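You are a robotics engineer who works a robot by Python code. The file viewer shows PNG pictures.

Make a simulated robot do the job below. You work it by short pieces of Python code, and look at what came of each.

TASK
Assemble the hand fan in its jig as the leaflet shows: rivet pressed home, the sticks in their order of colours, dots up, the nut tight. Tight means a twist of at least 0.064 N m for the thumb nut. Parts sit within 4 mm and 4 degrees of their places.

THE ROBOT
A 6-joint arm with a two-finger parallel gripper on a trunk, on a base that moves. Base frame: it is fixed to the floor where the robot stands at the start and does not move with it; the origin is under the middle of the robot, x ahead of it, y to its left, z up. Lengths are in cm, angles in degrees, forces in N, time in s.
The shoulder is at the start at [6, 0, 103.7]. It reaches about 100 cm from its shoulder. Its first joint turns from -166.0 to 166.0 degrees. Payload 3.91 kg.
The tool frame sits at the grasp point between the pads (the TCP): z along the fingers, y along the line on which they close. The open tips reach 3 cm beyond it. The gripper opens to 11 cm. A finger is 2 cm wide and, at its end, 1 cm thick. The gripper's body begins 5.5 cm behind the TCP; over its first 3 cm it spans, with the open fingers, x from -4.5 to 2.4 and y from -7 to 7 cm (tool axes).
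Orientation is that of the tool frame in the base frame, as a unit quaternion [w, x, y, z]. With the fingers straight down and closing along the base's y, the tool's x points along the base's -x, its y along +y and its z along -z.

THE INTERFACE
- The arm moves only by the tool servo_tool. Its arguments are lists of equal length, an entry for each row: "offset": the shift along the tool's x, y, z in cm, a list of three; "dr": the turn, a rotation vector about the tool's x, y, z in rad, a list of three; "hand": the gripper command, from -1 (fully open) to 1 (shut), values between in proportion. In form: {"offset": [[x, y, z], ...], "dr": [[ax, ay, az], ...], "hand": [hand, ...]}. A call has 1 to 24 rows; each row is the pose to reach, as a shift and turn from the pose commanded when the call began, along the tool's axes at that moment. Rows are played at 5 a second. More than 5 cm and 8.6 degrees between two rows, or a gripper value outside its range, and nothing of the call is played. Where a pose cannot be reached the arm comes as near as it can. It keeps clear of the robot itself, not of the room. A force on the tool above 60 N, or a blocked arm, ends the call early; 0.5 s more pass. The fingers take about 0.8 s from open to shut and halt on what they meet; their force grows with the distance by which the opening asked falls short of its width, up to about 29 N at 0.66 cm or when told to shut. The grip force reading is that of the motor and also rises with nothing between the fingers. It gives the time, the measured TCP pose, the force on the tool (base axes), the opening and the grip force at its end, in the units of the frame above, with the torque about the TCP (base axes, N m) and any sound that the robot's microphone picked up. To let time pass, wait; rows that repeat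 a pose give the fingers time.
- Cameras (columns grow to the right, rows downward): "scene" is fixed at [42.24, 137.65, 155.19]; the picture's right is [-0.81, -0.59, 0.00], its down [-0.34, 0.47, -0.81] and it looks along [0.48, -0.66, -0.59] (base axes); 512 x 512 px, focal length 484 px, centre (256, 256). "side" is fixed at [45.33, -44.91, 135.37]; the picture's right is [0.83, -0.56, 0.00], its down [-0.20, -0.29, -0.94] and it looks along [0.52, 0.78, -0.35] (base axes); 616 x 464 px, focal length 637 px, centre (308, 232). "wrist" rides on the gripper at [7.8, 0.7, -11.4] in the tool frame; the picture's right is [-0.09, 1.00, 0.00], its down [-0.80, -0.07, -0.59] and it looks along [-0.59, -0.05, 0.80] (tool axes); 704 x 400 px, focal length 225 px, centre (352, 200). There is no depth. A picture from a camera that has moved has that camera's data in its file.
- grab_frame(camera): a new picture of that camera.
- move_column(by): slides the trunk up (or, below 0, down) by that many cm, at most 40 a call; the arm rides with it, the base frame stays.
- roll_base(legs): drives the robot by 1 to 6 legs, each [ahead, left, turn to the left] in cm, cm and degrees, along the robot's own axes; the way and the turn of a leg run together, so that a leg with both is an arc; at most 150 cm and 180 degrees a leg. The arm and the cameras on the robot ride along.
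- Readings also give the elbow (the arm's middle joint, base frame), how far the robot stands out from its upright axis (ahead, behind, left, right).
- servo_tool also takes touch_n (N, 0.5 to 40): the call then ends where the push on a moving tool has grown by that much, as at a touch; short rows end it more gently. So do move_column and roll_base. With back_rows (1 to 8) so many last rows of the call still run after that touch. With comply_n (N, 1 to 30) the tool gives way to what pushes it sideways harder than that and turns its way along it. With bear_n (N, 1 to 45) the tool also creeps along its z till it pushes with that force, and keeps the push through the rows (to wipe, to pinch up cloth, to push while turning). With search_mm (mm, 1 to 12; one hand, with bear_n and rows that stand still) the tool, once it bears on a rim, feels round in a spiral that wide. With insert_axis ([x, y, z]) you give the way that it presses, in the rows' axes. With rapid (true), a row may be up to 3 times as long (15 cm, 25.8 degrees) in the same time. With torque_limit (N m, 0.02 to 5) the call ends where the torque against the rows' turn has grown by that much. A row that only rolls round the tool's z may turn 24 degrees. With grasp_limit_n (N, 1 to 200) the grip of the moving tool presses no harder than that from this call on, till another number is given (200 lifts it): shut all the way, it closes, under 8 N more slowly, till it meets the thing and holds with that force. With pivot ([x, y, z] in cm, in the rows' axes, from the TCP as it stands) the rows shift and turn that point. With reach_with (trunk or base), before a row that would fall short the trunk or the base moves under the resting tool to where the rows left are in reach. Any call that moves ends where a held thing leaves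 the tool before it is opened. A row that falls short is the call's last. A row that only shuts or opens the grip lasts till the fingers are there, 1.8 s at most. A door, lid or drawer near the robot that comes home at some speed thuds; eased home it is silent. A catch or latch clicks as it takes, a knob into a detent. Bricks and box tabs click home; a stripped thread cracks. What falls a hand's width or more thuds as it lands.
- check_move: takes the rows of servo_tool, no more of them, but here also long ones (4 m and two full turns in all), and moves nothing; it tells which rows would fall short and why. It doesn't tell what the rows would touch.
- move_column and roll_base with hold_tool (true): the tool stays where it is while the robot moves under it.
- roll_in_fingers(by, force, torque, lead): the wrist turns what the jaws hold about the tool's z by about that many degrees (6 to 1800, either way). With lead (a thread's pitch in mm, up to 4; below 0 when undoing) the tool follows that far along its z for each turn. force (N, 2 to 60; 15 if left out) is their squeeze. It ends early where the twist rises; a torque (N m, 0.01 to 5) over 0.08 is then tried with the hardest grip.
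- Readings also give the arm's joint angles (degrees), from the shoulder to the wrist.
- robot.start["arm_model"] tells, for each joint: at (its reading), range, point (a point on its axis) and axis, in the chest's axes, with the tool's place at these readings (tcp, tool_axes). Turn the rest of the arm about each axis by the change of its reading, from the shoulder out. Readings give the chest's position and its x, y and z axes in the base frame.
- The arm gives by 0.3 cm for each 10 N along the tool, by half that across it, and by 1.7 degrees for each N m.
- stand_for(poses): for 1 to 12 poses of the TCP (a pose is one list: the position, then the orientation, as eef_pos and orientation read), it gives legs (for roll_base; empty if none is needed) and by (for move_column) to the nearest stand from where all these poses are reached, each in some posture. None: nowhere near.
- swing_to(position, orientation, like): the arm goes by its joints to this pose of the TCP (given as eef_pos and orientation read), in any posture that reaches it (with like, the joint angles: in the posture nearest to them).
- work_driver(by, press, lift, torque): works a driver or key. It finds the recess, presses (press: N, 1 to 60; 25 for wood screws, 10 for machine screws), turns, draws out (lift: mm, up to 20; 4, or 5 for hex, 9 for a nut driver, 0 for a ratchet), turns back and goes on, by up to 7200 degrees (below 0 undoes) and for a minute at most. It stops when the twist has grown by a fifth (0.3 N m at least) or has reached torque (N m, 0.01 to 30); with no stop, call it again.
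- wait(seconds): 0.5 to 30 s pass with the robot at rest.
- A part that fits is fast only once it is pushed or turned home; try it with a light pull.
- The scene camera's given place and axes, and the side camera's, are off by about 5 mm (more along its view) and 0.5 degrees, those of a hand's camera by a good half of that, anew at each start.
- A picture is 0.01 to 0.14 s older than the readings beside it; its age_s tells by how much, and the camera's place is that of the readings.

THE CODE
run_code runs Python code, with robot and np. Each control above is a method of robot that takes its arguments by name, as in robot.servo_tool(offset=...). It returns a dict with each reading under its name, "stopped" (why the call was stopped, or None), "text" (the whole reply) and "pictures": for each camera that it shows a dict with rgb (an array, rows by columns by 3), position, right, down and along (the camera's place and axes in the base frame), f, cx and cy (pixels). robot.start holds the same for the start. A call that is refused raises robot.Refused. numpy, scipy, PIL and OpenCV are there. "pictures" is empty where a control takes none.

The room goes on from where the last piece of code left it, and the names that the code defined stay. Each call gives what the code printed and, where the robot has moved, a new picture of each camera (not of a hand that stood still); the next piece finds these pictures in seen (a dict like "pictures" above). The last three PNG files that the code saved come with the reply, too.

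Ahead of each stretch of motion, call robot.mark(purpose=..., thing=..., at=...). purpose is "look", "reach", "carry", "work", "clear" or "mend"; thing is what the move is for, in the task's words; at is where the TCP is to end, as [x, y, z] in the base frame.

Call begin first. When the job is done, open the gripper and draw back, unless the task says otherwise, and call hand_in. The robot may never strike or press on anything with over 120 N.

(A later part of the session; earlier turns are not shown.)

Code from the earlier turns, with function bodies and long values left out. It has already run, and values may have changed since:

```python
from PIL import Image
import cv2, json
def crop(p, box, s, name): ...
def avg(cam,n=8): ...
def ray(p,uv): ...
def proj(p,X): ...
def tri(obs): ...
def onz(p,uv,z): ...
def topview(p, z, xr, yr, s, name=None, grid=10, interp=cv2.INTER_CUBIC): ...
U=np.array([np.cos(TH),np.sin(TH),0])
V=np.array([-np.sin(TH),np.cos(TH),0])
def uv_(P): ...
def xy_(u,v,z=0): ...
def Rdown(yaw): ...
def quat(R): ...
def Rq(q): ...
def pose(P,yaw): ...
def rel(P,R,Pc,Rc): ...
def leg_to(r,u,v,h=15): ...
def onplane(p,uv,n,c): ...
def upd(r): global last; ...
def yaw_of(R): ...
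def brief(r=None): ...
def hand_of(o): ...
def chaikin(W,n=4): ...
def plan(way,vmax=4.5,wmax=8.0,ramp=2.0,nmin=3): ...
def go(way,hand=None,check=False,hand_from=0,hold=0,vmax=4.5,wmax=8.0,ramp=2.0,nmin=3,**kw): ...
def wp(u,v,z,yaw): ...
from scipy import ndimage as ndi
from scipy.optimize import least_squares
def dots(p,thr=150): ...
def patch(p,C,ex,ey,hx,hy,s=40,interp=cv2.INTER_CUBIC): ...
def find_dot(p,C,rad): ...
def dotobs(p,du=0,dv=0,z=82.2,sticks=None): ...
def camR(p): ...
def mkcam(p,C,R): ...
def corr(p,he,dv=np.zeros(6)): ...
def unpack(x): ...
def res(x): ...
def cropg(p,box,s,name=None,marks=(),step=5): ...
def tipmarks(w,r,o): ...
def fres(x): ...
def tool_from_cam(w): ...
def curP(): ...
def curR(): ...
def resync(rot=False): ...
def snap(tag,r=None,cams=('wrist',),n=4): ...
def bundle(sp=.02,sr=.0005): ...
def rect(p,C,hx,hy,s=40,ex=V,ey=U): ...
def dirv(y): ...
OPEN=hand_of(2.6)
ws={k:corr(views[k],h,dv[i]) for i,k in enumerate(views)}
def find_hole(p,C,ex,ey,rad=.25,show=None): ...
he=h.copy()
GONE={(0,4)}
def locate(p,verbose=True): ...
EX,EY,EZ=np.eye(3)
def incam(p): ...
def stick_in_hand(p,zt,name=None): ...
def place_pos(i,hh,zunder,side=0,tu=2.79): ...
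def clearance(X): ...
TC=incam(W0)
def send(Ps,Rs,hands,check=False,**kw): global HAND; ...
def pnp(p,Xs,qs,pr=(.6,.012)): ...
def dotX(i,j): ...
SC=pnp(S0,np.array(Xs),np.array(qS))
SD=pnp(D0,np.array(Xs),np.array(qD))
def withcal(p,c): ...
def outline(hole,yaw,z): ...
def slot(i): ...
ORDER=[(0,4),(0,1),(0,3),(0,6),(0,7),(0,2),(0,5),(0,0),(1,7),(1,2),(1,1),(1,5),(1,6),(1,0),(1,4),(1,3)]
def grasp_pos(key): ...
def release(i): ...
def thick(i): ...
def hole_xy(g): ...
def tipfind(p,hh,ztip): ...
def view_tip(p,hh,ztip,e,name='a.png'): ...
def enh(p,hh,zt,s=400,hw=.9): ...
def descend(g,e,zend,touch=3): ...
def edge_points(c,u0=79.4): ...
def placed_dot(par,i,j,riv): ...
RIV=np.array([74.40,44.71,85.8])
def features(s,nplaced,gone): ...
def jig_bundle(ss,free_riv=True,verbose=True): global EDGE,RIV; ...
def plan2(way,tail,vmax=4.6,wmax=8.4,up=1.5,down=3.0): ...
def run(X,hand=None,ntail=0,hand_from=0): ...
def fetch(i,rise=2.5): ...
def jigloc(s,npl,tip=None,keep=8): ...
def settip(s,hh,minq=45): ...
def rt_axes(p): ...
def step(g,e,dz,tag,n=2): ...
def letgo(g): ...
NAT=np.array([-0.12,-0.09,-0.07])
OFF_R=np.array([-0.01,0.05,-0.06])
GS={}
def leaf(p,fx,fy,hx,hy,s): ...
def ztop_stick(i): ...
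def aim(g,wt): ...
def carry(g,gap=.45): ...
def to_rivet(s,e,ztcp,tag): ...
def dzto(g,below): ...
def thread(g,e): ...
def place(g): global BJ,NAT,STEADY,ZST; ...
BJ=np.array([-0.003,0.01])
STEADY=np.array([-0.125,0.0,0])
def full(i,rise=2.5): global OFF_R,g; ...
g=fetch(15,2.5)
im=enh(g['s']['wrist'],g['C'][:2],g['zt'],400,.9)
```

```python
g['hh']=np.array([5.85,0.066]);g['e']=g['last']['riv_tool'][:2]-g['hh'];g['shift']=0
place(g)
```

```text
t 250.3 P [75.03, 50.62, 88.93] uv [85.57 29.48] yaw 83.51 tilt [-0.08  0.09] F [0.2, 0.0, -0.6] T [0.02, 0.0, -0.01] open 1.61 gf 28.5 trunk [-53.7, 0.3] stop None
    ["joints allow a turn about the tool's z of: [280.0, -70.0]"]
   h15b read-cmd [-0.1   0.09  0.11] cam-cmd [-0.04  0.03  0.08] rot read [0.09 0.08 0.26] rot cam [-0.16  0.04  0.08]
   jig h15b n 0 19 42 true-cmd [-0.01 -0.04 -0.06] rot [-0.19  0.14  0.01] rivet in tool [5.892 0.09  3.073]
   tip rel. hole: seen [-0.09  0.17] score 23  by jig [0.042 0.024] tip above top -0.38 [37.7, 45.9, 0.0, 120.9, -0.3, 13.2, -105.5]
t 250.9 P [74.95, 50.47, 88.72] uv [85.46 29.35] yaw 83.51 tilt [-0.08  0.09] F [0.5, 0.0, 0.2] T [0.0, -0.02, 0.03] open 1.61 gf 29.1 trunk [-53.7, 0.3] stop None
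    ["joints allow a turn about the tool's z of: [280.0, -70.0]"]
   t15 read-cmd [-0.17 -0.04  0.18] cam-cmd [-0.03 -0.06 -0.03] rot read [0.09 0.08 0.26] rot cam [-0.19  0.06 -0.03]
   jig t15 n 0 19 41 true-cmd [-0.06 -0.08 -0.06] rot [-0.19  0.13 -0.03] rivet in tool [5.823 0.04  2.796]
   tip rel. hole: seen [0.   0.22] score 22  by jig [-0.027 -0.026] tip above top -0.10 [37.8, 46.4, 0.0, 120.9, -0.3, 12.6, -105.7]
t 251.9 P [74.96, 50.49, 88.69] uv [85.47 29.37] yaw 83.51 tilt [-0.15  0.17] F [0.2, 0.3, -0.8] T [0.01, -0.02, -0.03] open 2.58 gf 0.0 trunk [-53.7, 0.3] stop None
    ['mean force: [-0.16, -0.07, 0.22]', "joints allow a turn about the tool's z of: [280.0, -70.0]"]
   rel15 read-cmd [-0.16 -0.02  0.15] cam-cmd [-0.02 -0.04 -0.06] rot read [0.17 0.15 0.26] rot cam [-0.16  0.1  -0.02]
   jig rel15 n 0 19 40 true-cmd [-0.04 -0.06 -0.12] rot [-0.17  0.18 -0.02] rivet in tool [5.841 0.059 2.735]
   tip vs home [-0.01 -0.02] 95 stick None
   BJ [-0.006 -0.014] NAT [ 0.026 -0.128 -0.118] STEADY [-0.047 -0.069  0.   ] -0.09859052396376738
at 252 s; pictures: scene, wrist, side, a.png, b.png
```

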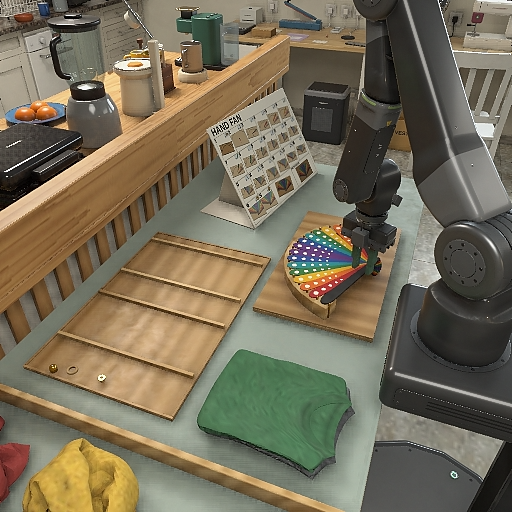

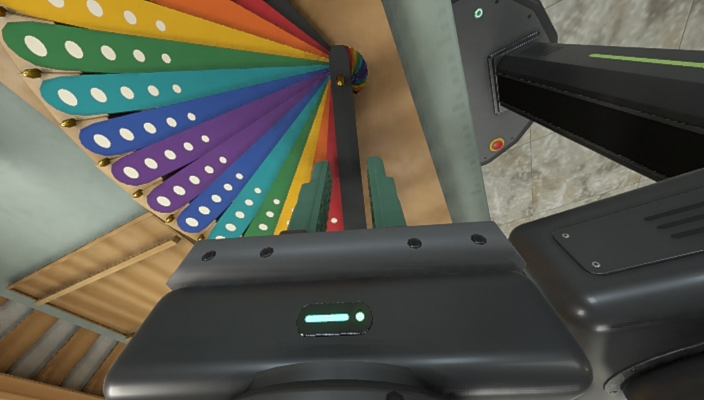

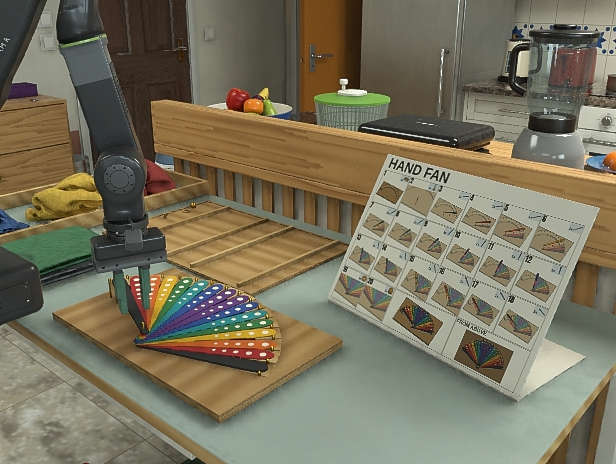

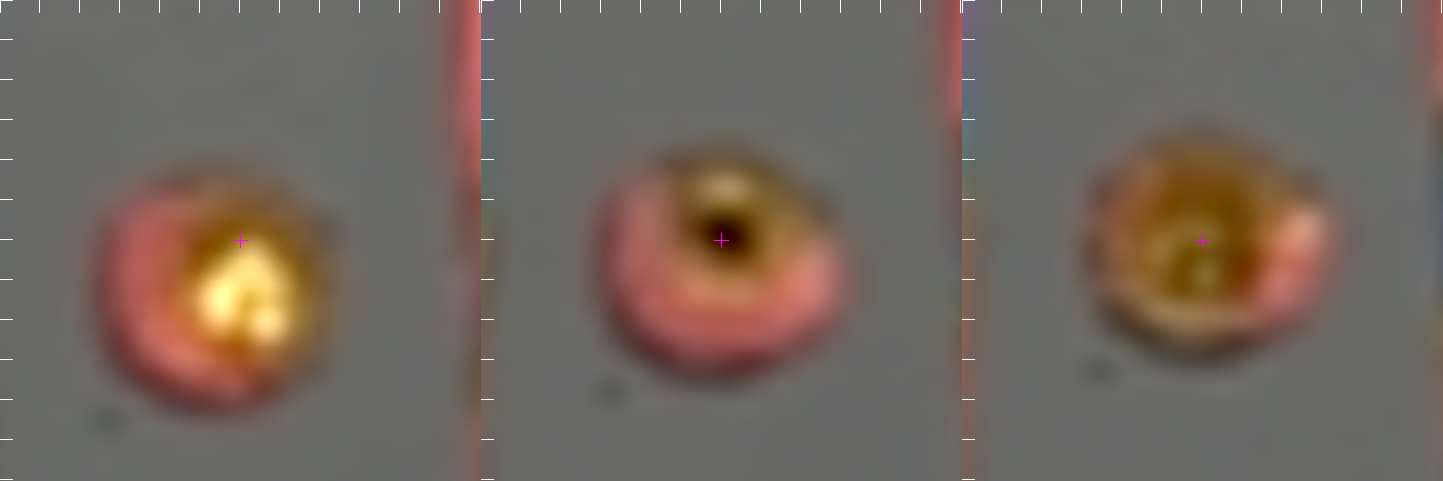

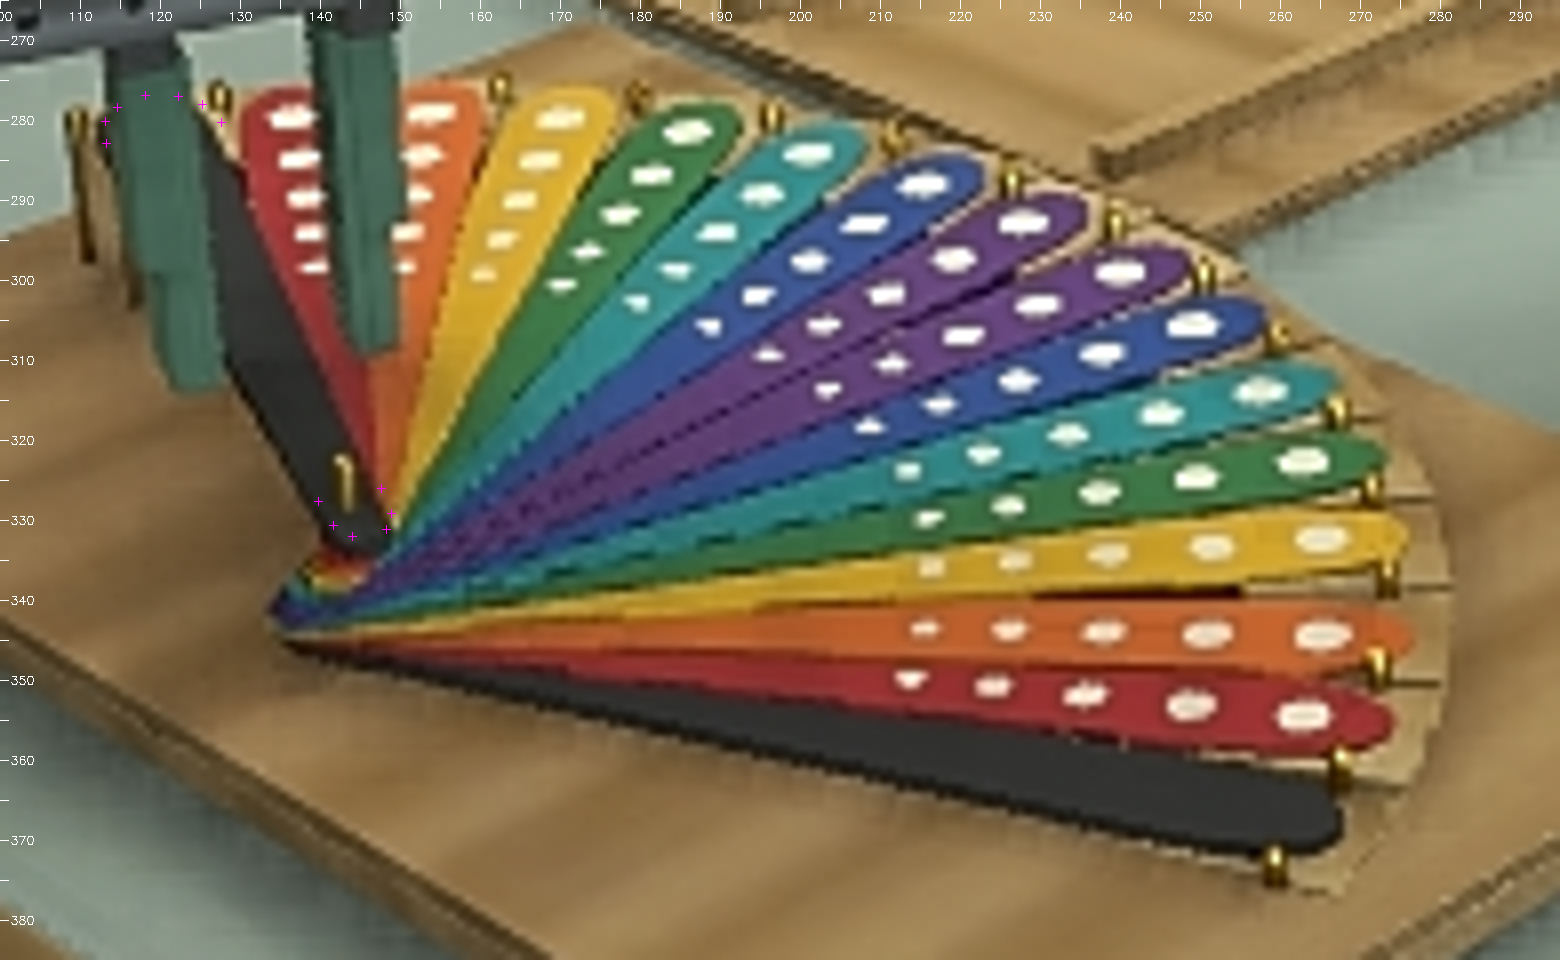

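```python
print(ws.keys())
W0=np.array([102.2,105.5,81.0]);N0=np.array([112.0,109.5,81.])
sc=avg('scene',12)[0];sd=avg('side',12)[0]
SCn=dict(SC);SCn['rgb']=sc['rgb'];SDn=dict(SD);SDn['rgb']=sd['rgb']
def crops(X,views,h=14,s=12):
    out=[]
    for nm,p in views:
        q=proj(p,X);H,Wd=p['rgb'].shape[:2]
        if not(0<q[0]<Wd and -5<q[1]<H) or (X-p['position'])@p['along']<0: continue
        b=(int(q[0])-h,int(q[1])-h,int(q[0])+h,int(q[1])+h)
        im=cropg(p,b,s,marks=[q]);cv2.putText(im,nm,(40,im.shape[0]-8),0,.6,(255,255,0),2);out.append(im)
        print(nm,q.round(1),'cam',np.round(p['position'],1),'dist %.1f'%np.linalg.norm(X-p['position']))
    while len(out)%4: out.append(np.zeros_like(out[0]))
    return np.vstack([np.hstack(out[k:k+4]) for k in range(0,len(out),4)])
g15=corr(GS[15]['s']['wrist'],he)
views=[(k,ws[k]) for k in ws]+[('scene',SCn),('side',SDn),('g15',g15)]
Image.fromarray(crops(W0,views)).save('a.png')
Image.fromarray(crops(N0,views)).save('b.png')
```

```text
dict_keys(['s1', 's2', 's3', 's4', 's5', 's6', 's7', 's11'])
s1 [482.4 238.8] cam [ 70.6  70.4 116.5] dist 59.1
s2 [369.5 182.6] cam [ 83.6  93.7 115.3] dist 40.8
s3 [384.3  91.1] cam [ 97.9  98.7 115.4] dist 35.3
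s4 [366.5  51.2] cam [101.7 104.  101.4] dist 20.5
s5 [368.5  55.1] cam [101.7 104.2  96.3] dist 15.4
scene [102.1 378.4] cam [ 42.9 137.8 154.5] dist 99.8
side [164.8 215.4] cam [ 45.8 -44.6 134.9] dist 169.2
s1 [477.2 267.5] cam [ 70.6  70.4 116.5] dist 67.1
s2 [365.1 225.6] cam [ 83.6  93.7 115.3] dist 47.3
s3 [376.3 159.7] cam [ 97.9  98.7 115.4] dist 38.7
s4 [358.3 173.4] cam [101.7 104.  101.4] dist 23.5
s5 [357.8 202.2] cam [101.7 104.2  96.3] dist 19.2
scene [ 52.8 368. ] cam [ 42.9 137.8 154.5] dist 104.8
side [193.4 204.9] cam [ 45.8 -44.6 134.9] dist 176.2
at 252 s; pictures: a.png, b.png
```

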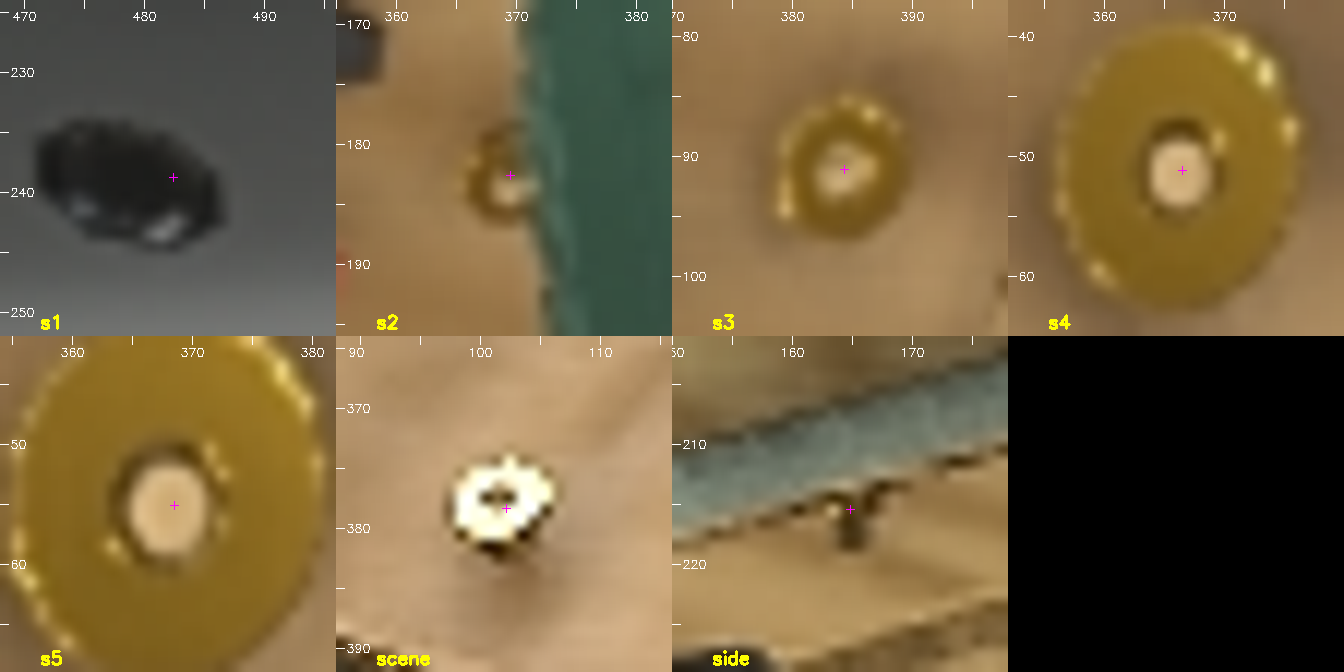

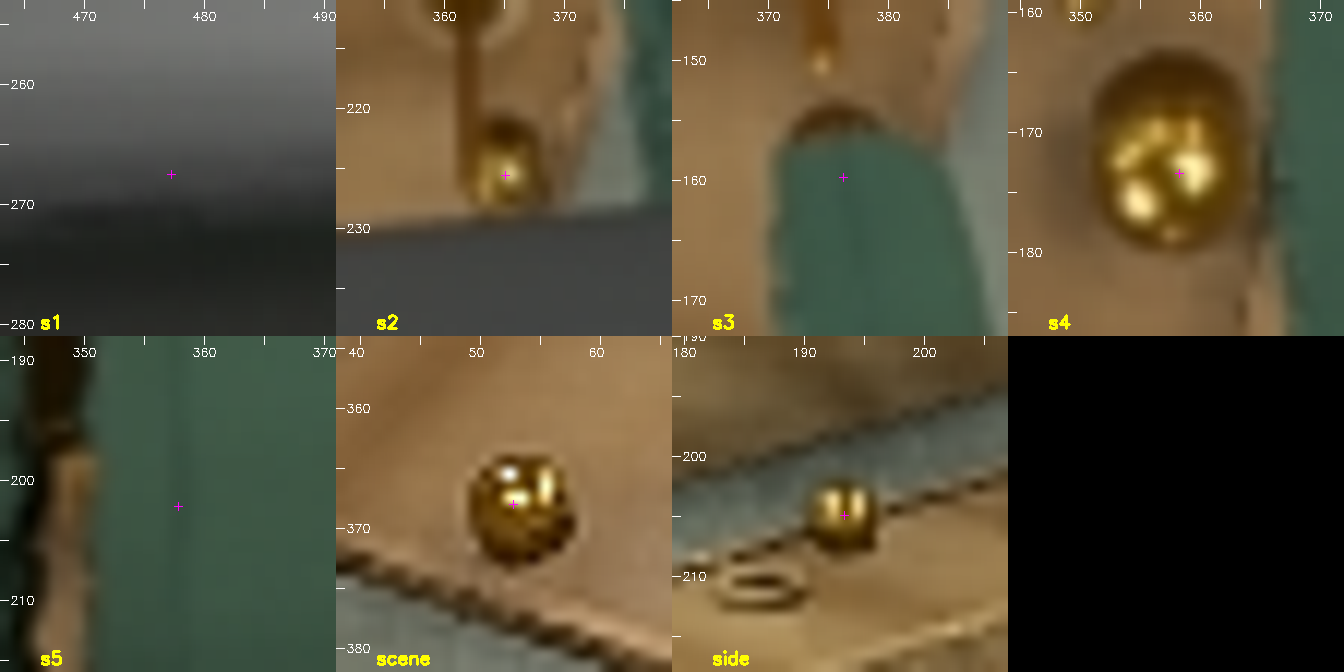

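```python
X,res=tri([(ws['s4'],(366.2,50.8)),(ws['s5'],(368.0,55.0)),(ws['s3'],(384.2,90.9)),(SCn,(101.7,377.6)),(SDn,(164.8,214.6))]);print(X,res)
def circ_fit(p,C,r0,r1,feat,sign=1,s=60,angs=np.arange(0,360,6)):
    C=np.array(C,float)
    for it in range(4):
        pts=[]
        for a in np.radians(angs):
            rr=np.arange(r0,r1,1/s);P3=C+rr[:,None]*[np.cos(a),np.sin(a),0];q=(proj(p,P3)-.5).astype(np.float32)
            if q[:,1].min()<0: continue
            v=cv2.remap(p['rgb'].astype(np.float32),q[None,:,0],q[None,:,1],cv2.INTER_CUBIC)[0];f=sign*feat(v)
            d=np.gradient(ndi.gaussian_filter1d(f,2));k=np.argmax(d);pts.append(P3[k,:2])
        pts=np.array(pts)
        so=least_squares(lambda x:np.hypot(*(pts-x[:2]).T)-x[2],[C[0],C[1],(r0+r1)/2],loss='soft_l1',f_scale=.02);C[:2]=so.x[:2]
    return C,so.x[2],np.median(np.abs(so.fun)),len(pts)
ft=lambda v:v[:,2]/(v.sum(1)+1)
for z in (81.0,81.2,81.4):
    for k,p in [('s3',ws['s3']),('s4',ws['s4']),('s5',ws['s5']),('g15',g15)]:
        try:
            C,r,m,n=circ_fit(p,[102.2,105.5,z],.45,.95,ft);print(z,k,C.round(3),'r %.3f'%r,'%.3f'%m,n)
        except Exception as ex: print(k,ex)
a=patch(ws['s5'],[102.2,105.5,81.2],U,-V,1.2,1.2,200)[0];b=patch(ws['s4'],[102.2,105.5,81.2],U,-V,1.2,1.2,200)[0];c=patch(g15,[102.2,105.5,81.2],U,-V,1.2,1.2,200)[0]
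Image.fromarray(np.clip(np.hstack([a,b,c]),0,255).astype(np.uint8)).save('a.png')
im1=cropg(SDn,(150,195,205,228),22,marks=proj(SD,[[102.2,105.5,z] for z in (80.3,81,81.5)]+[[112,109.5,z] for z in (80.3,81,81.5,82)]));Image.fromarray(im1).save('b.png')
cropg(SDn,(325,265,400,320),18,'c.png');
```

```text
[102.195 105.467  81.215] [array([0.1, 0.3]), array([ 0.2, -0. ]), array([0.1, 0.4]), array([ 0.4, -0.1]), array([-0.,  0.])]
81.0 s3 [102.256 105.566  81.   ] r 0.659 0.023 60
81.0 s4 [102.225 105.509  81.   ] r 0.716 0.018 60
81.0 s5 [102.221 105.502  81.   ] r 0.723 0.014 60
g15 operands could not be broadcast together with shapes (0,) (2,) 
81.2 s3 [102.228 105.527  81.2  ] r 0.655 0.020 60
81.2 s4 [102.217 105.496  81.2  ] r 0.708 0.024 60
81.2 s5 [102.213 105.485  81.2  ] r 0.715 0.015 60
g15 operands could not be broadcast together with shapes (0,) (2,) 
81.4 s3 [102.203 105.487  81.4  ] r 0.652 0.018 60
81.4 s4 [102.215 105.479  81.4  ] r 0.703 0.014 60
81.4 s5 [102.206 105.465  81.4  ] r 0.704 0.013 60
g15 operands could not be broadcast together with shapes (0,) (2,)
at 252 s; pictures: a.png, b.png, c.png
```

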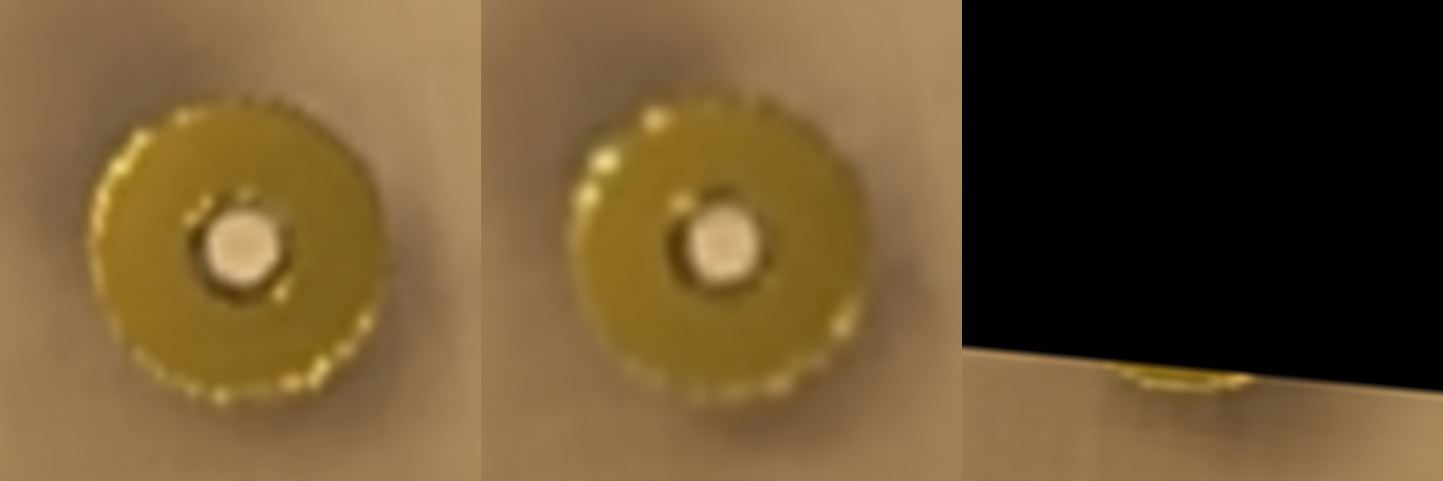

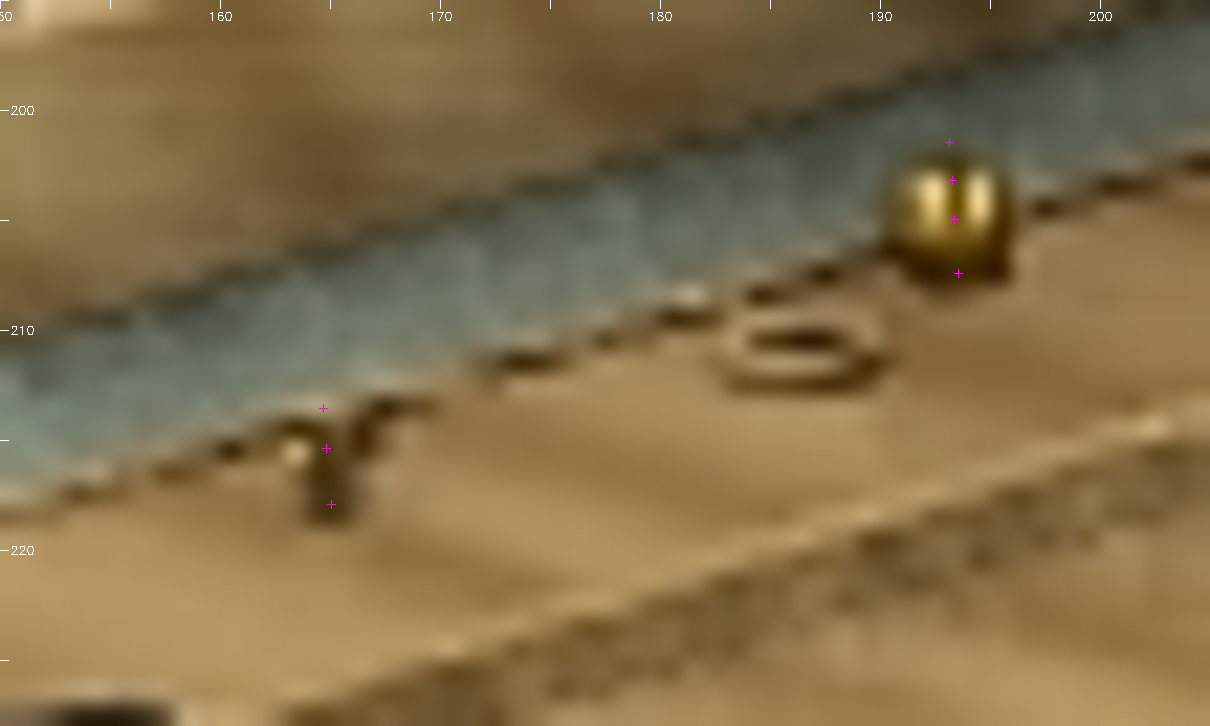

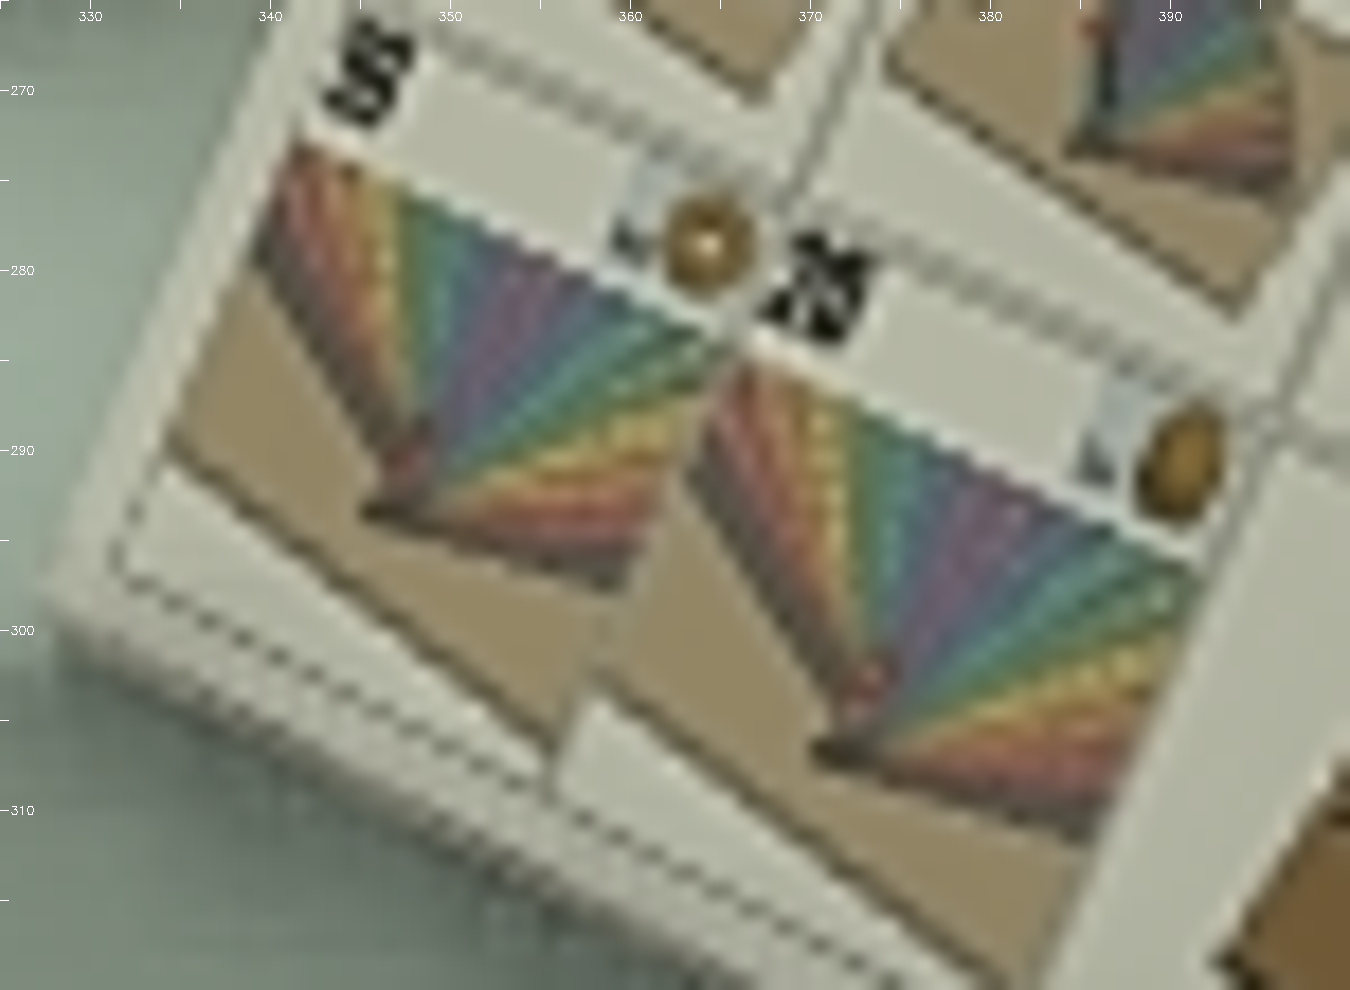

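```python
WSH=np.array([102.21,105.48,81.23]);gy=105.
R=Rdown(gy);gp=WSH+[0,0,2.55]-R@[0,-.04,0]-OFF_R
p=curP();y0=yaw_of(curR());d=gp-p;d[2]=0;d/=np.linalg.norm(d);zc=93.;dy=gy-y0
way=[[p[0],p[1],p[2]+2.2,y0],list((p+d*1.5)[:2])+[zc,y0+.04*dy],list((gp-d*2)[:2])+[91,gy-.04*dy],[gp[0],gp[1],gp[2]+3.5,gy],list(gp)+[gy]]
X=plan2(way,[.8,.3]);print(len(X),OFF_R,clearance(X))
robot.mark(purpose='reach',thing='washer',at=(gp+OFF_R).tolist())
run(X,ntail=2);brief()
s=snap('w0',n=10);w=corr(s['wrist'],he);P,Rr=tool_from_cam(w);print('washer in tool by cam pose',(Rr.T@(WSH-P)).round(3),'by cmd',(R.T@(WSH-curP()-OFF_R)).round(3))
cropg(s['wrist'],(315,145,385,205),13,'a.png',marks=[proj(TC,[0,-.04,2.55])]);
```

```text
19 [-0.11   0.028 -0.084] (np.float64(38.6), np.float64(126.1))
t 256.8 P [102.14, 105.44, 83.94] uv [125.95  75.41] yaw 104.79 tilt [ 0.25 -0.05] F [-0.1, 0.8, 0.8] T [0.02, -0.02, 0.01] open 2.58 gf 0.0 trunk [-53.7, 0.3] stop None
    ["joints allow a turn about the tool's z of: [230.0, -100.0]"]
   w0 read-cmd [-0.14 -0.    0.08] cam-cmd [ 0.06 -0.05 -0.08] rot read [-0.05 -0.25 -0.21] rot cam [-0.2  -0.23 -0.26]
washer in tool by cam pose [-0.128  0.114  2.549] by cmd [-0.   -0.04  2.55]
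at 257 s; pictures: scene, wrist, side, a.png
```

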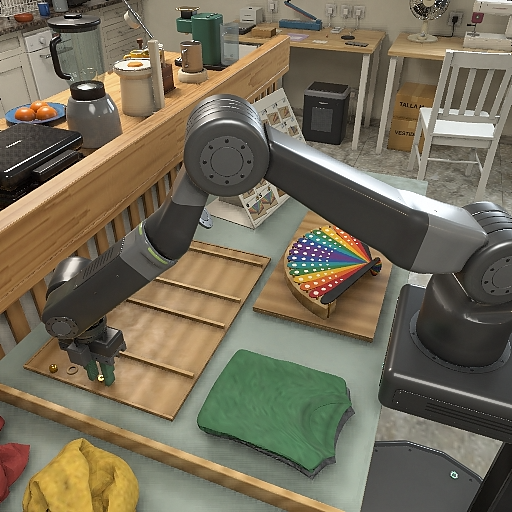

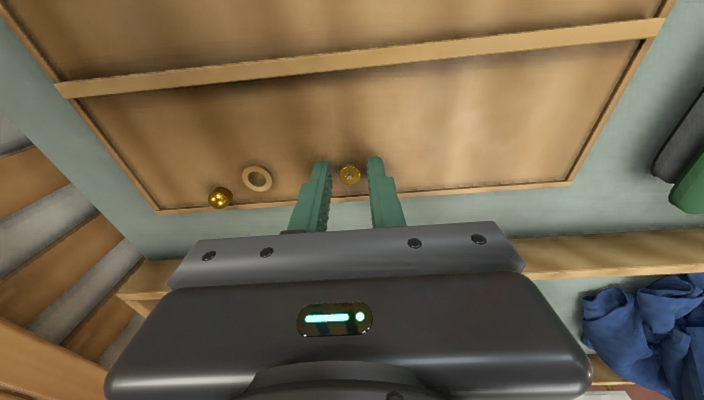

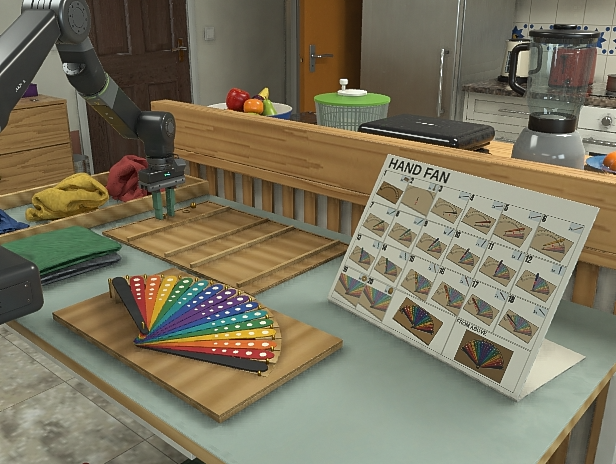

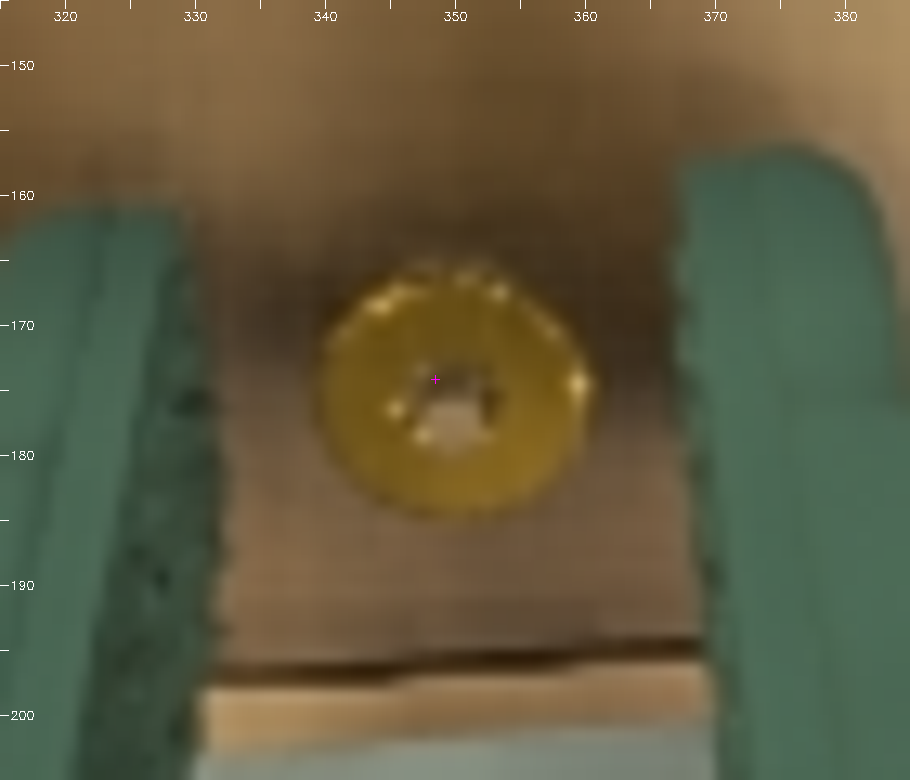

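```python
def washer_in_hand(p,zt,C0=(0,0),angs=np.arange(0,360,6)):
    c=incam(p)
    f1=lambda v:v[:,2]/(v.sum(1)+1)
    C,r,m,n=circ_fit(c,[C0[0],C0[1],zt],.5,.95,f1,angs=angs)
    return C,r,m
C,r,m=washer_in_hand(s['wrist'],2.55,(-.1,.06));print(C,r,m)
sw0=s
e=np.array([np.clip(C[0],-.15,.15)*.8,C[1]+.04,0]);print(e)
assert abs(e[1])<.2
tp=curP()+curR()@e
send([tp,tp],[curR()]*2,[OPEN,1],grasp_limit_n=12);brief()
s=snap('w1',n=10);sw1=s
C,r,m=washer_in_hand(s['wrist'],2.55,(0,-.04),np.r_[-50:51:5,130:231:5]);print(C,r,m)
cropg(s['wrist'],(315,145,385,205),13,'a.png',marks=[proj(TC,[0,-.04,2.55])]);
```

```text
[-0.194  0.009  2.55 ] 0.7371594170154745 0.02674959400306065
[-0.12   0.049  0.   ]
t 258.2 P [101.97, 105.58, 83.98] uv [125.82  75.59] yaw 104.95 tilt [ 0.04 -0.32] F [-0.4, -0.3, 0.2] T [-0.03, -0.01, 0.01] open 1.44 gf 10.4 trunk [-53.7, 0.3] stop None
    ["joints allow a turn about the tool's z of: [230.0, -100.0]"]
   w1 read-cmd [-0.23  0.04  0.12] cam-cmd [-0.01  0.02 -0.17] rot read [-0.32 -0.04 -0.05] rot cam [-0.45 -0.06 -0.26]
[-0.156 -0.011  2.55 ] 0.7303041941526632 0.016657731118497665
at 258 s; pictures: scene, wrist, side, a.png
```

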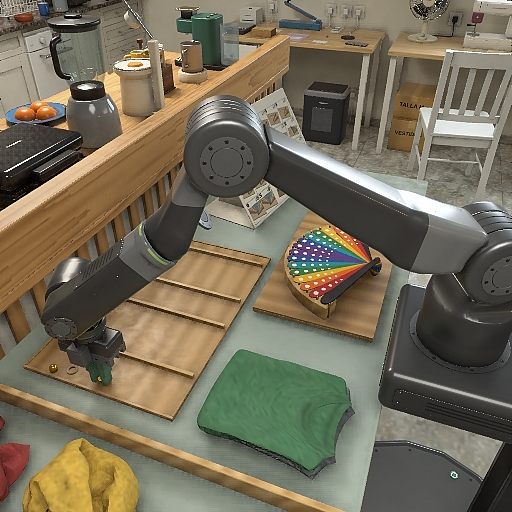

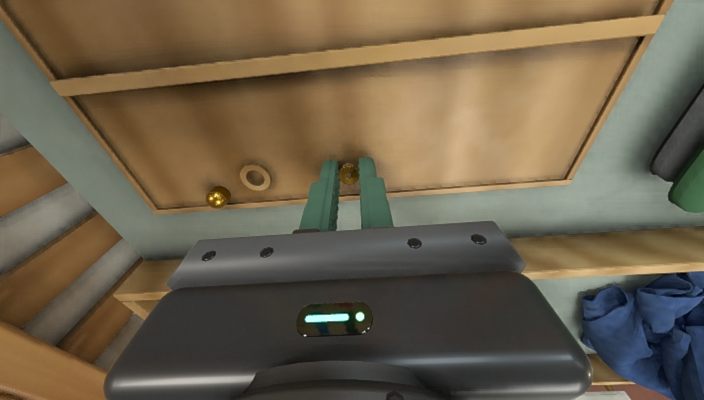

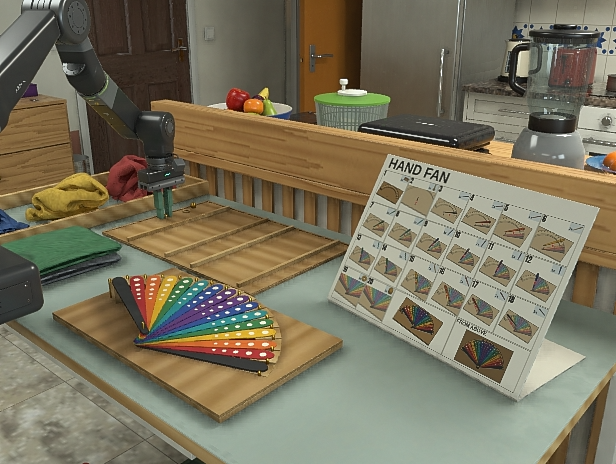

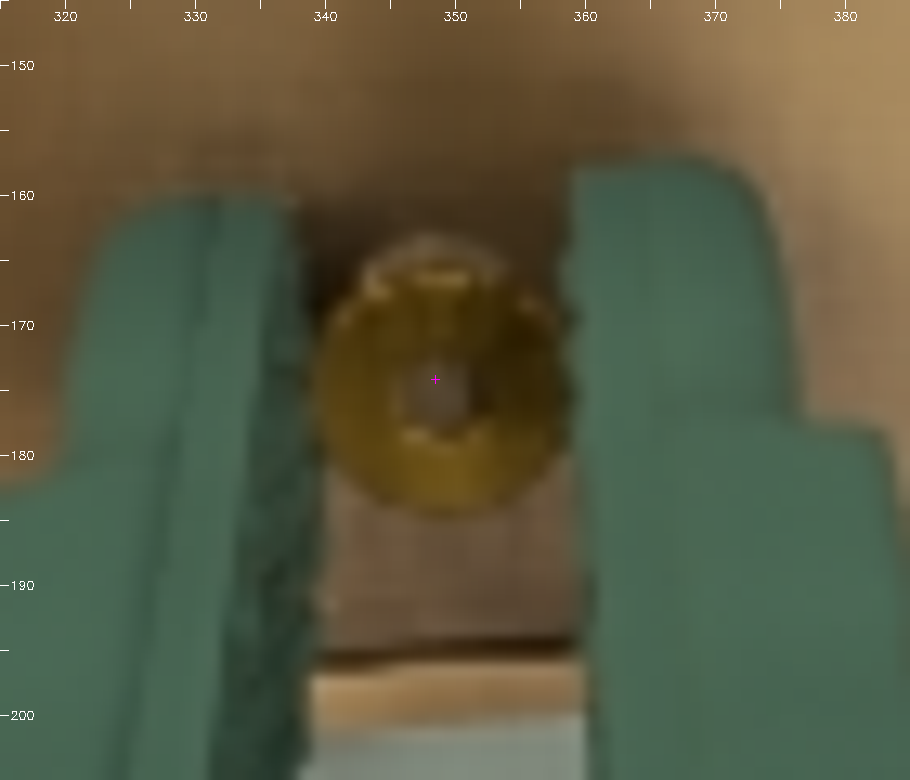

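```python
zt=2.53;hh=np.array([-.10,-.02]);y1=95.
R=Rdown(y1);hp=RIV+R@np.r_[BJ-hh,0];hp[2]=RIV[2]+zt+.15+.5
robot.mark(purpose='carry',thing='washer',at=[float(hp[0]),float(hp[1]),float(hp[2]-.75)])
hp=hp-STEADY-[0,0,NAT[2]]
p=curP();y0=yaw_of(curR());d=hp-p;d[2]=0;d/=np.linalg.norm(d);dy=y1-y0
way=[[p[0],p[1],p[2]+3,y0],list((p+d*1.5)[:2])+[91,y0+.03*dy],list((hp-d*3)[:2])+[93.2,y1-.05*dy],[hp[0],hp[1],hp[2]+2.6,y1],list(hp)+[y1]]
X=plan2(way,[.6,.35,.18]);cl=clearance(X);print('   rows',len(X),'clear',cl);assert cl[0]>2.5 and cl[1]<146
run(X,ntail=3);brief()
s=snap('wh',cams=('wrist','side'),n=10);swh=s;jigloc(s,16)
cropg(s['wrist'],(325,150,375,195),18,'a.png',marks=[proj(TC,np.r_[hh,zt]),proj(TC,s['riv_tool'])])
P,Rr=s['true'];sdn=dict(SD);sdn['rgb']=s['side']['rgb']
cropg(sdn,(125,300,165,340),22,'b.png',marks=proj(SD,[RIV,P+Rr@np.r_[hh,zt]]));
```

```text
rows 21 clear (np.float64(39.3), np.float64(126.0))
t 263.4 P [74.11, 44.68, 89.03] uv [83.15 23.98] yaw 95.27 tilt [ 0.08 -0.08] F [0.1, 0.2, -0.1] T [0.01, 0.0, 0.03] open 1.43 gf 10.8 trunk [-53.7, 0.3] stop None
    ["joints allow a turn about the tool's z of: [300.0, -40.0]"]
   wh read-cmd [-0.26  0.06  0.03] cam-cmd [-0.16 -0.   -0.03] rot read [-0.08 -0.08  0.27] rot cam [-0.12 -0.15  0.08]
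   jig wh n 0 19 43 true-cmd [-0.16 -0.08 -0.09] rot [-0.21 -0.06 -0.01] rivet in tool [-0.103 -0.114  3.204]
at 263 s; pictures: scene, wrist, side, a.png, b.png
```

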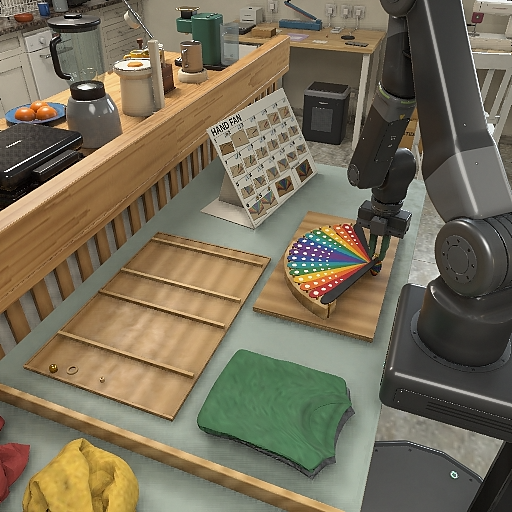

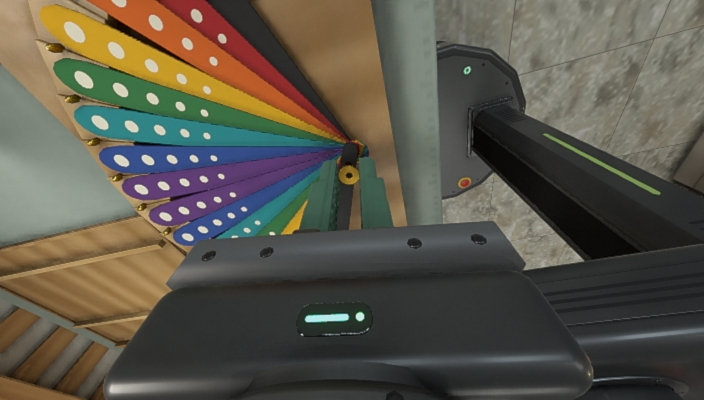

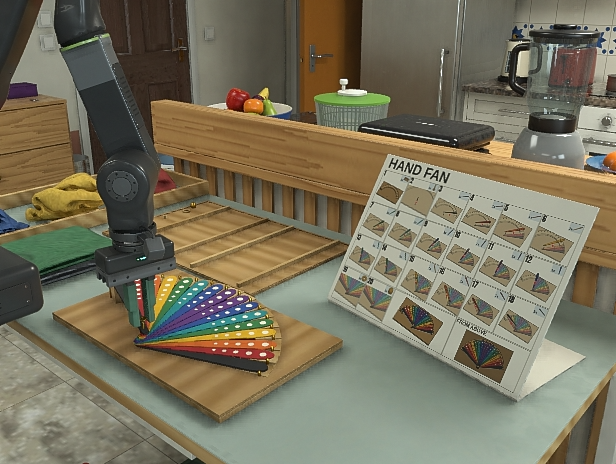

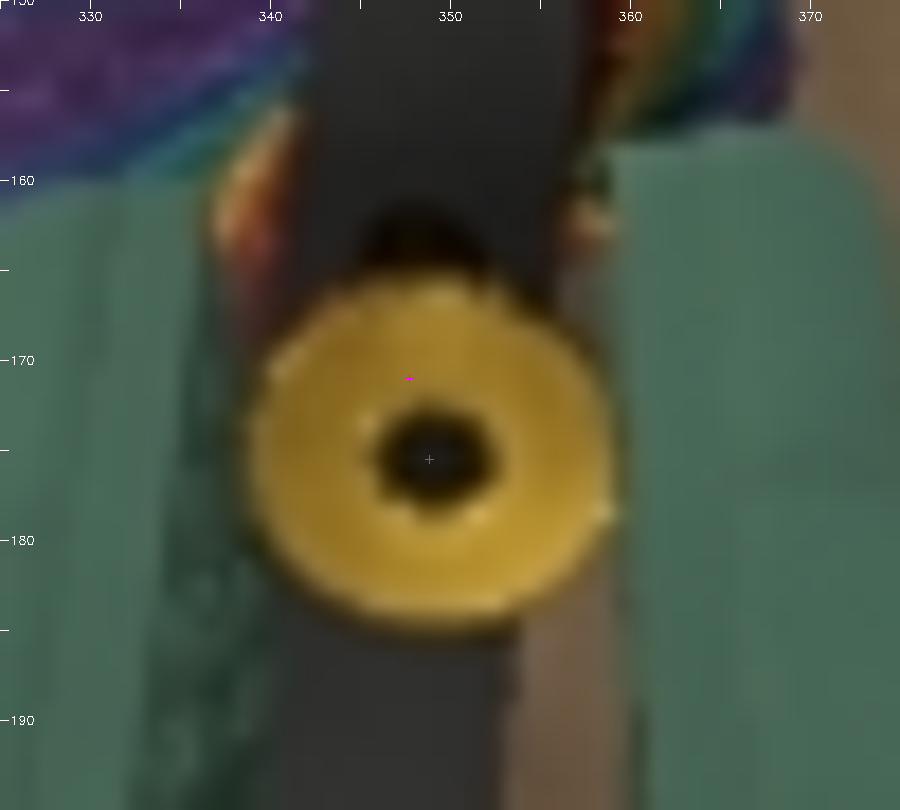

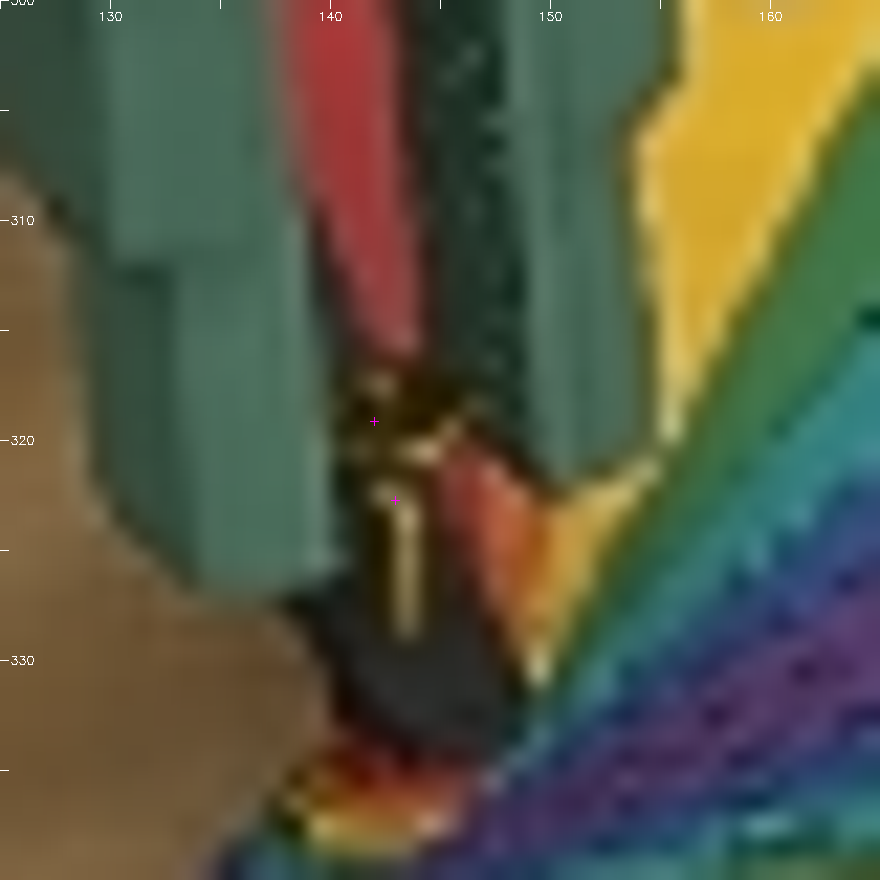

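```python
Cw=onplane(TC,(349.05,175.4),EZ,2.56);print(Cw)
hh=Cw[:2];zt=2.49
s=swh;o=s['true'][0]-curP();e=s['riv_tool'][:2]-hh
c=e+BJ+.7*(curR().T@((o-STEADY)*[1,1,0]))[:2];print(e,c)
dz=s['riv_tool'][2]-(zt+.15+.12);print(dz)
p0=curP();R=curR();cc=R@np.r_[c,0]
send([p0+cc-[0,0,dz/2],p0+cc-[0,0,dz]],[R]*2,[1,1]);brief()
def wlook(tag):
    s=snap(tag,cams=('wrist','side'),n=10);jigloc(s,16)
    print('   e',(s['riv_tool'][:2]-hh).round(3),'tip below top %.2f'%(s['riv_tool'][2]-zt))
    a=cropg(s['wrist'],(330,155,370,195),20,marks=[proj(TC,s['riv_tool'])])
    P,Rr=s['true'];sdn=dict(SD);sdn['rgb']=s['side']['rgb']
    b=cropg(sdn,(125,300,165,340),20,marks=proj(SD,[RIV,P+Rr@np.r_[hh,zt]]))
    Image.fromarray(np.hstack([a,b])).save('a.png');return s
s=wlook('wh2')
```

```text
[-0.11  -0.008  2.56 ]
[ 0.007 -0.107] [-0.002 -0.043]
0.44411689644597363
t 264.3 P [74.26, 44.61, 88.63] uv [83.28 23.87] yaw 95.27 tilt [ 0.08 -0.08] F [1.4, -0.6, -1.1] T [0.0, -0.01, -0.02] open 1.43 gf 10.4 trunk [-53.7, 0.3] stop None
    ["joints allow a turn about the tool's z of: [300.0, -40.0]"]
   wh2 read-cmd [-0.16 -0.01  0.07] cam-cmd [-0.05 -0.05 -0.03] rot read [-0.08 -0.08  0.27] rot cam [-0.18 -0.14  0.01]
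   jig wh2 n 0 18 42 true-cmd [-0.11 -0.1  -0.09] rot [-0.23 -0.08  0.01] rivet in tool [-0.127 -0.021  2.765]
   e [-0.017 -0.014] tip below top 0.27
at 264 s; pictures: scene, wrist, side, a.png
```

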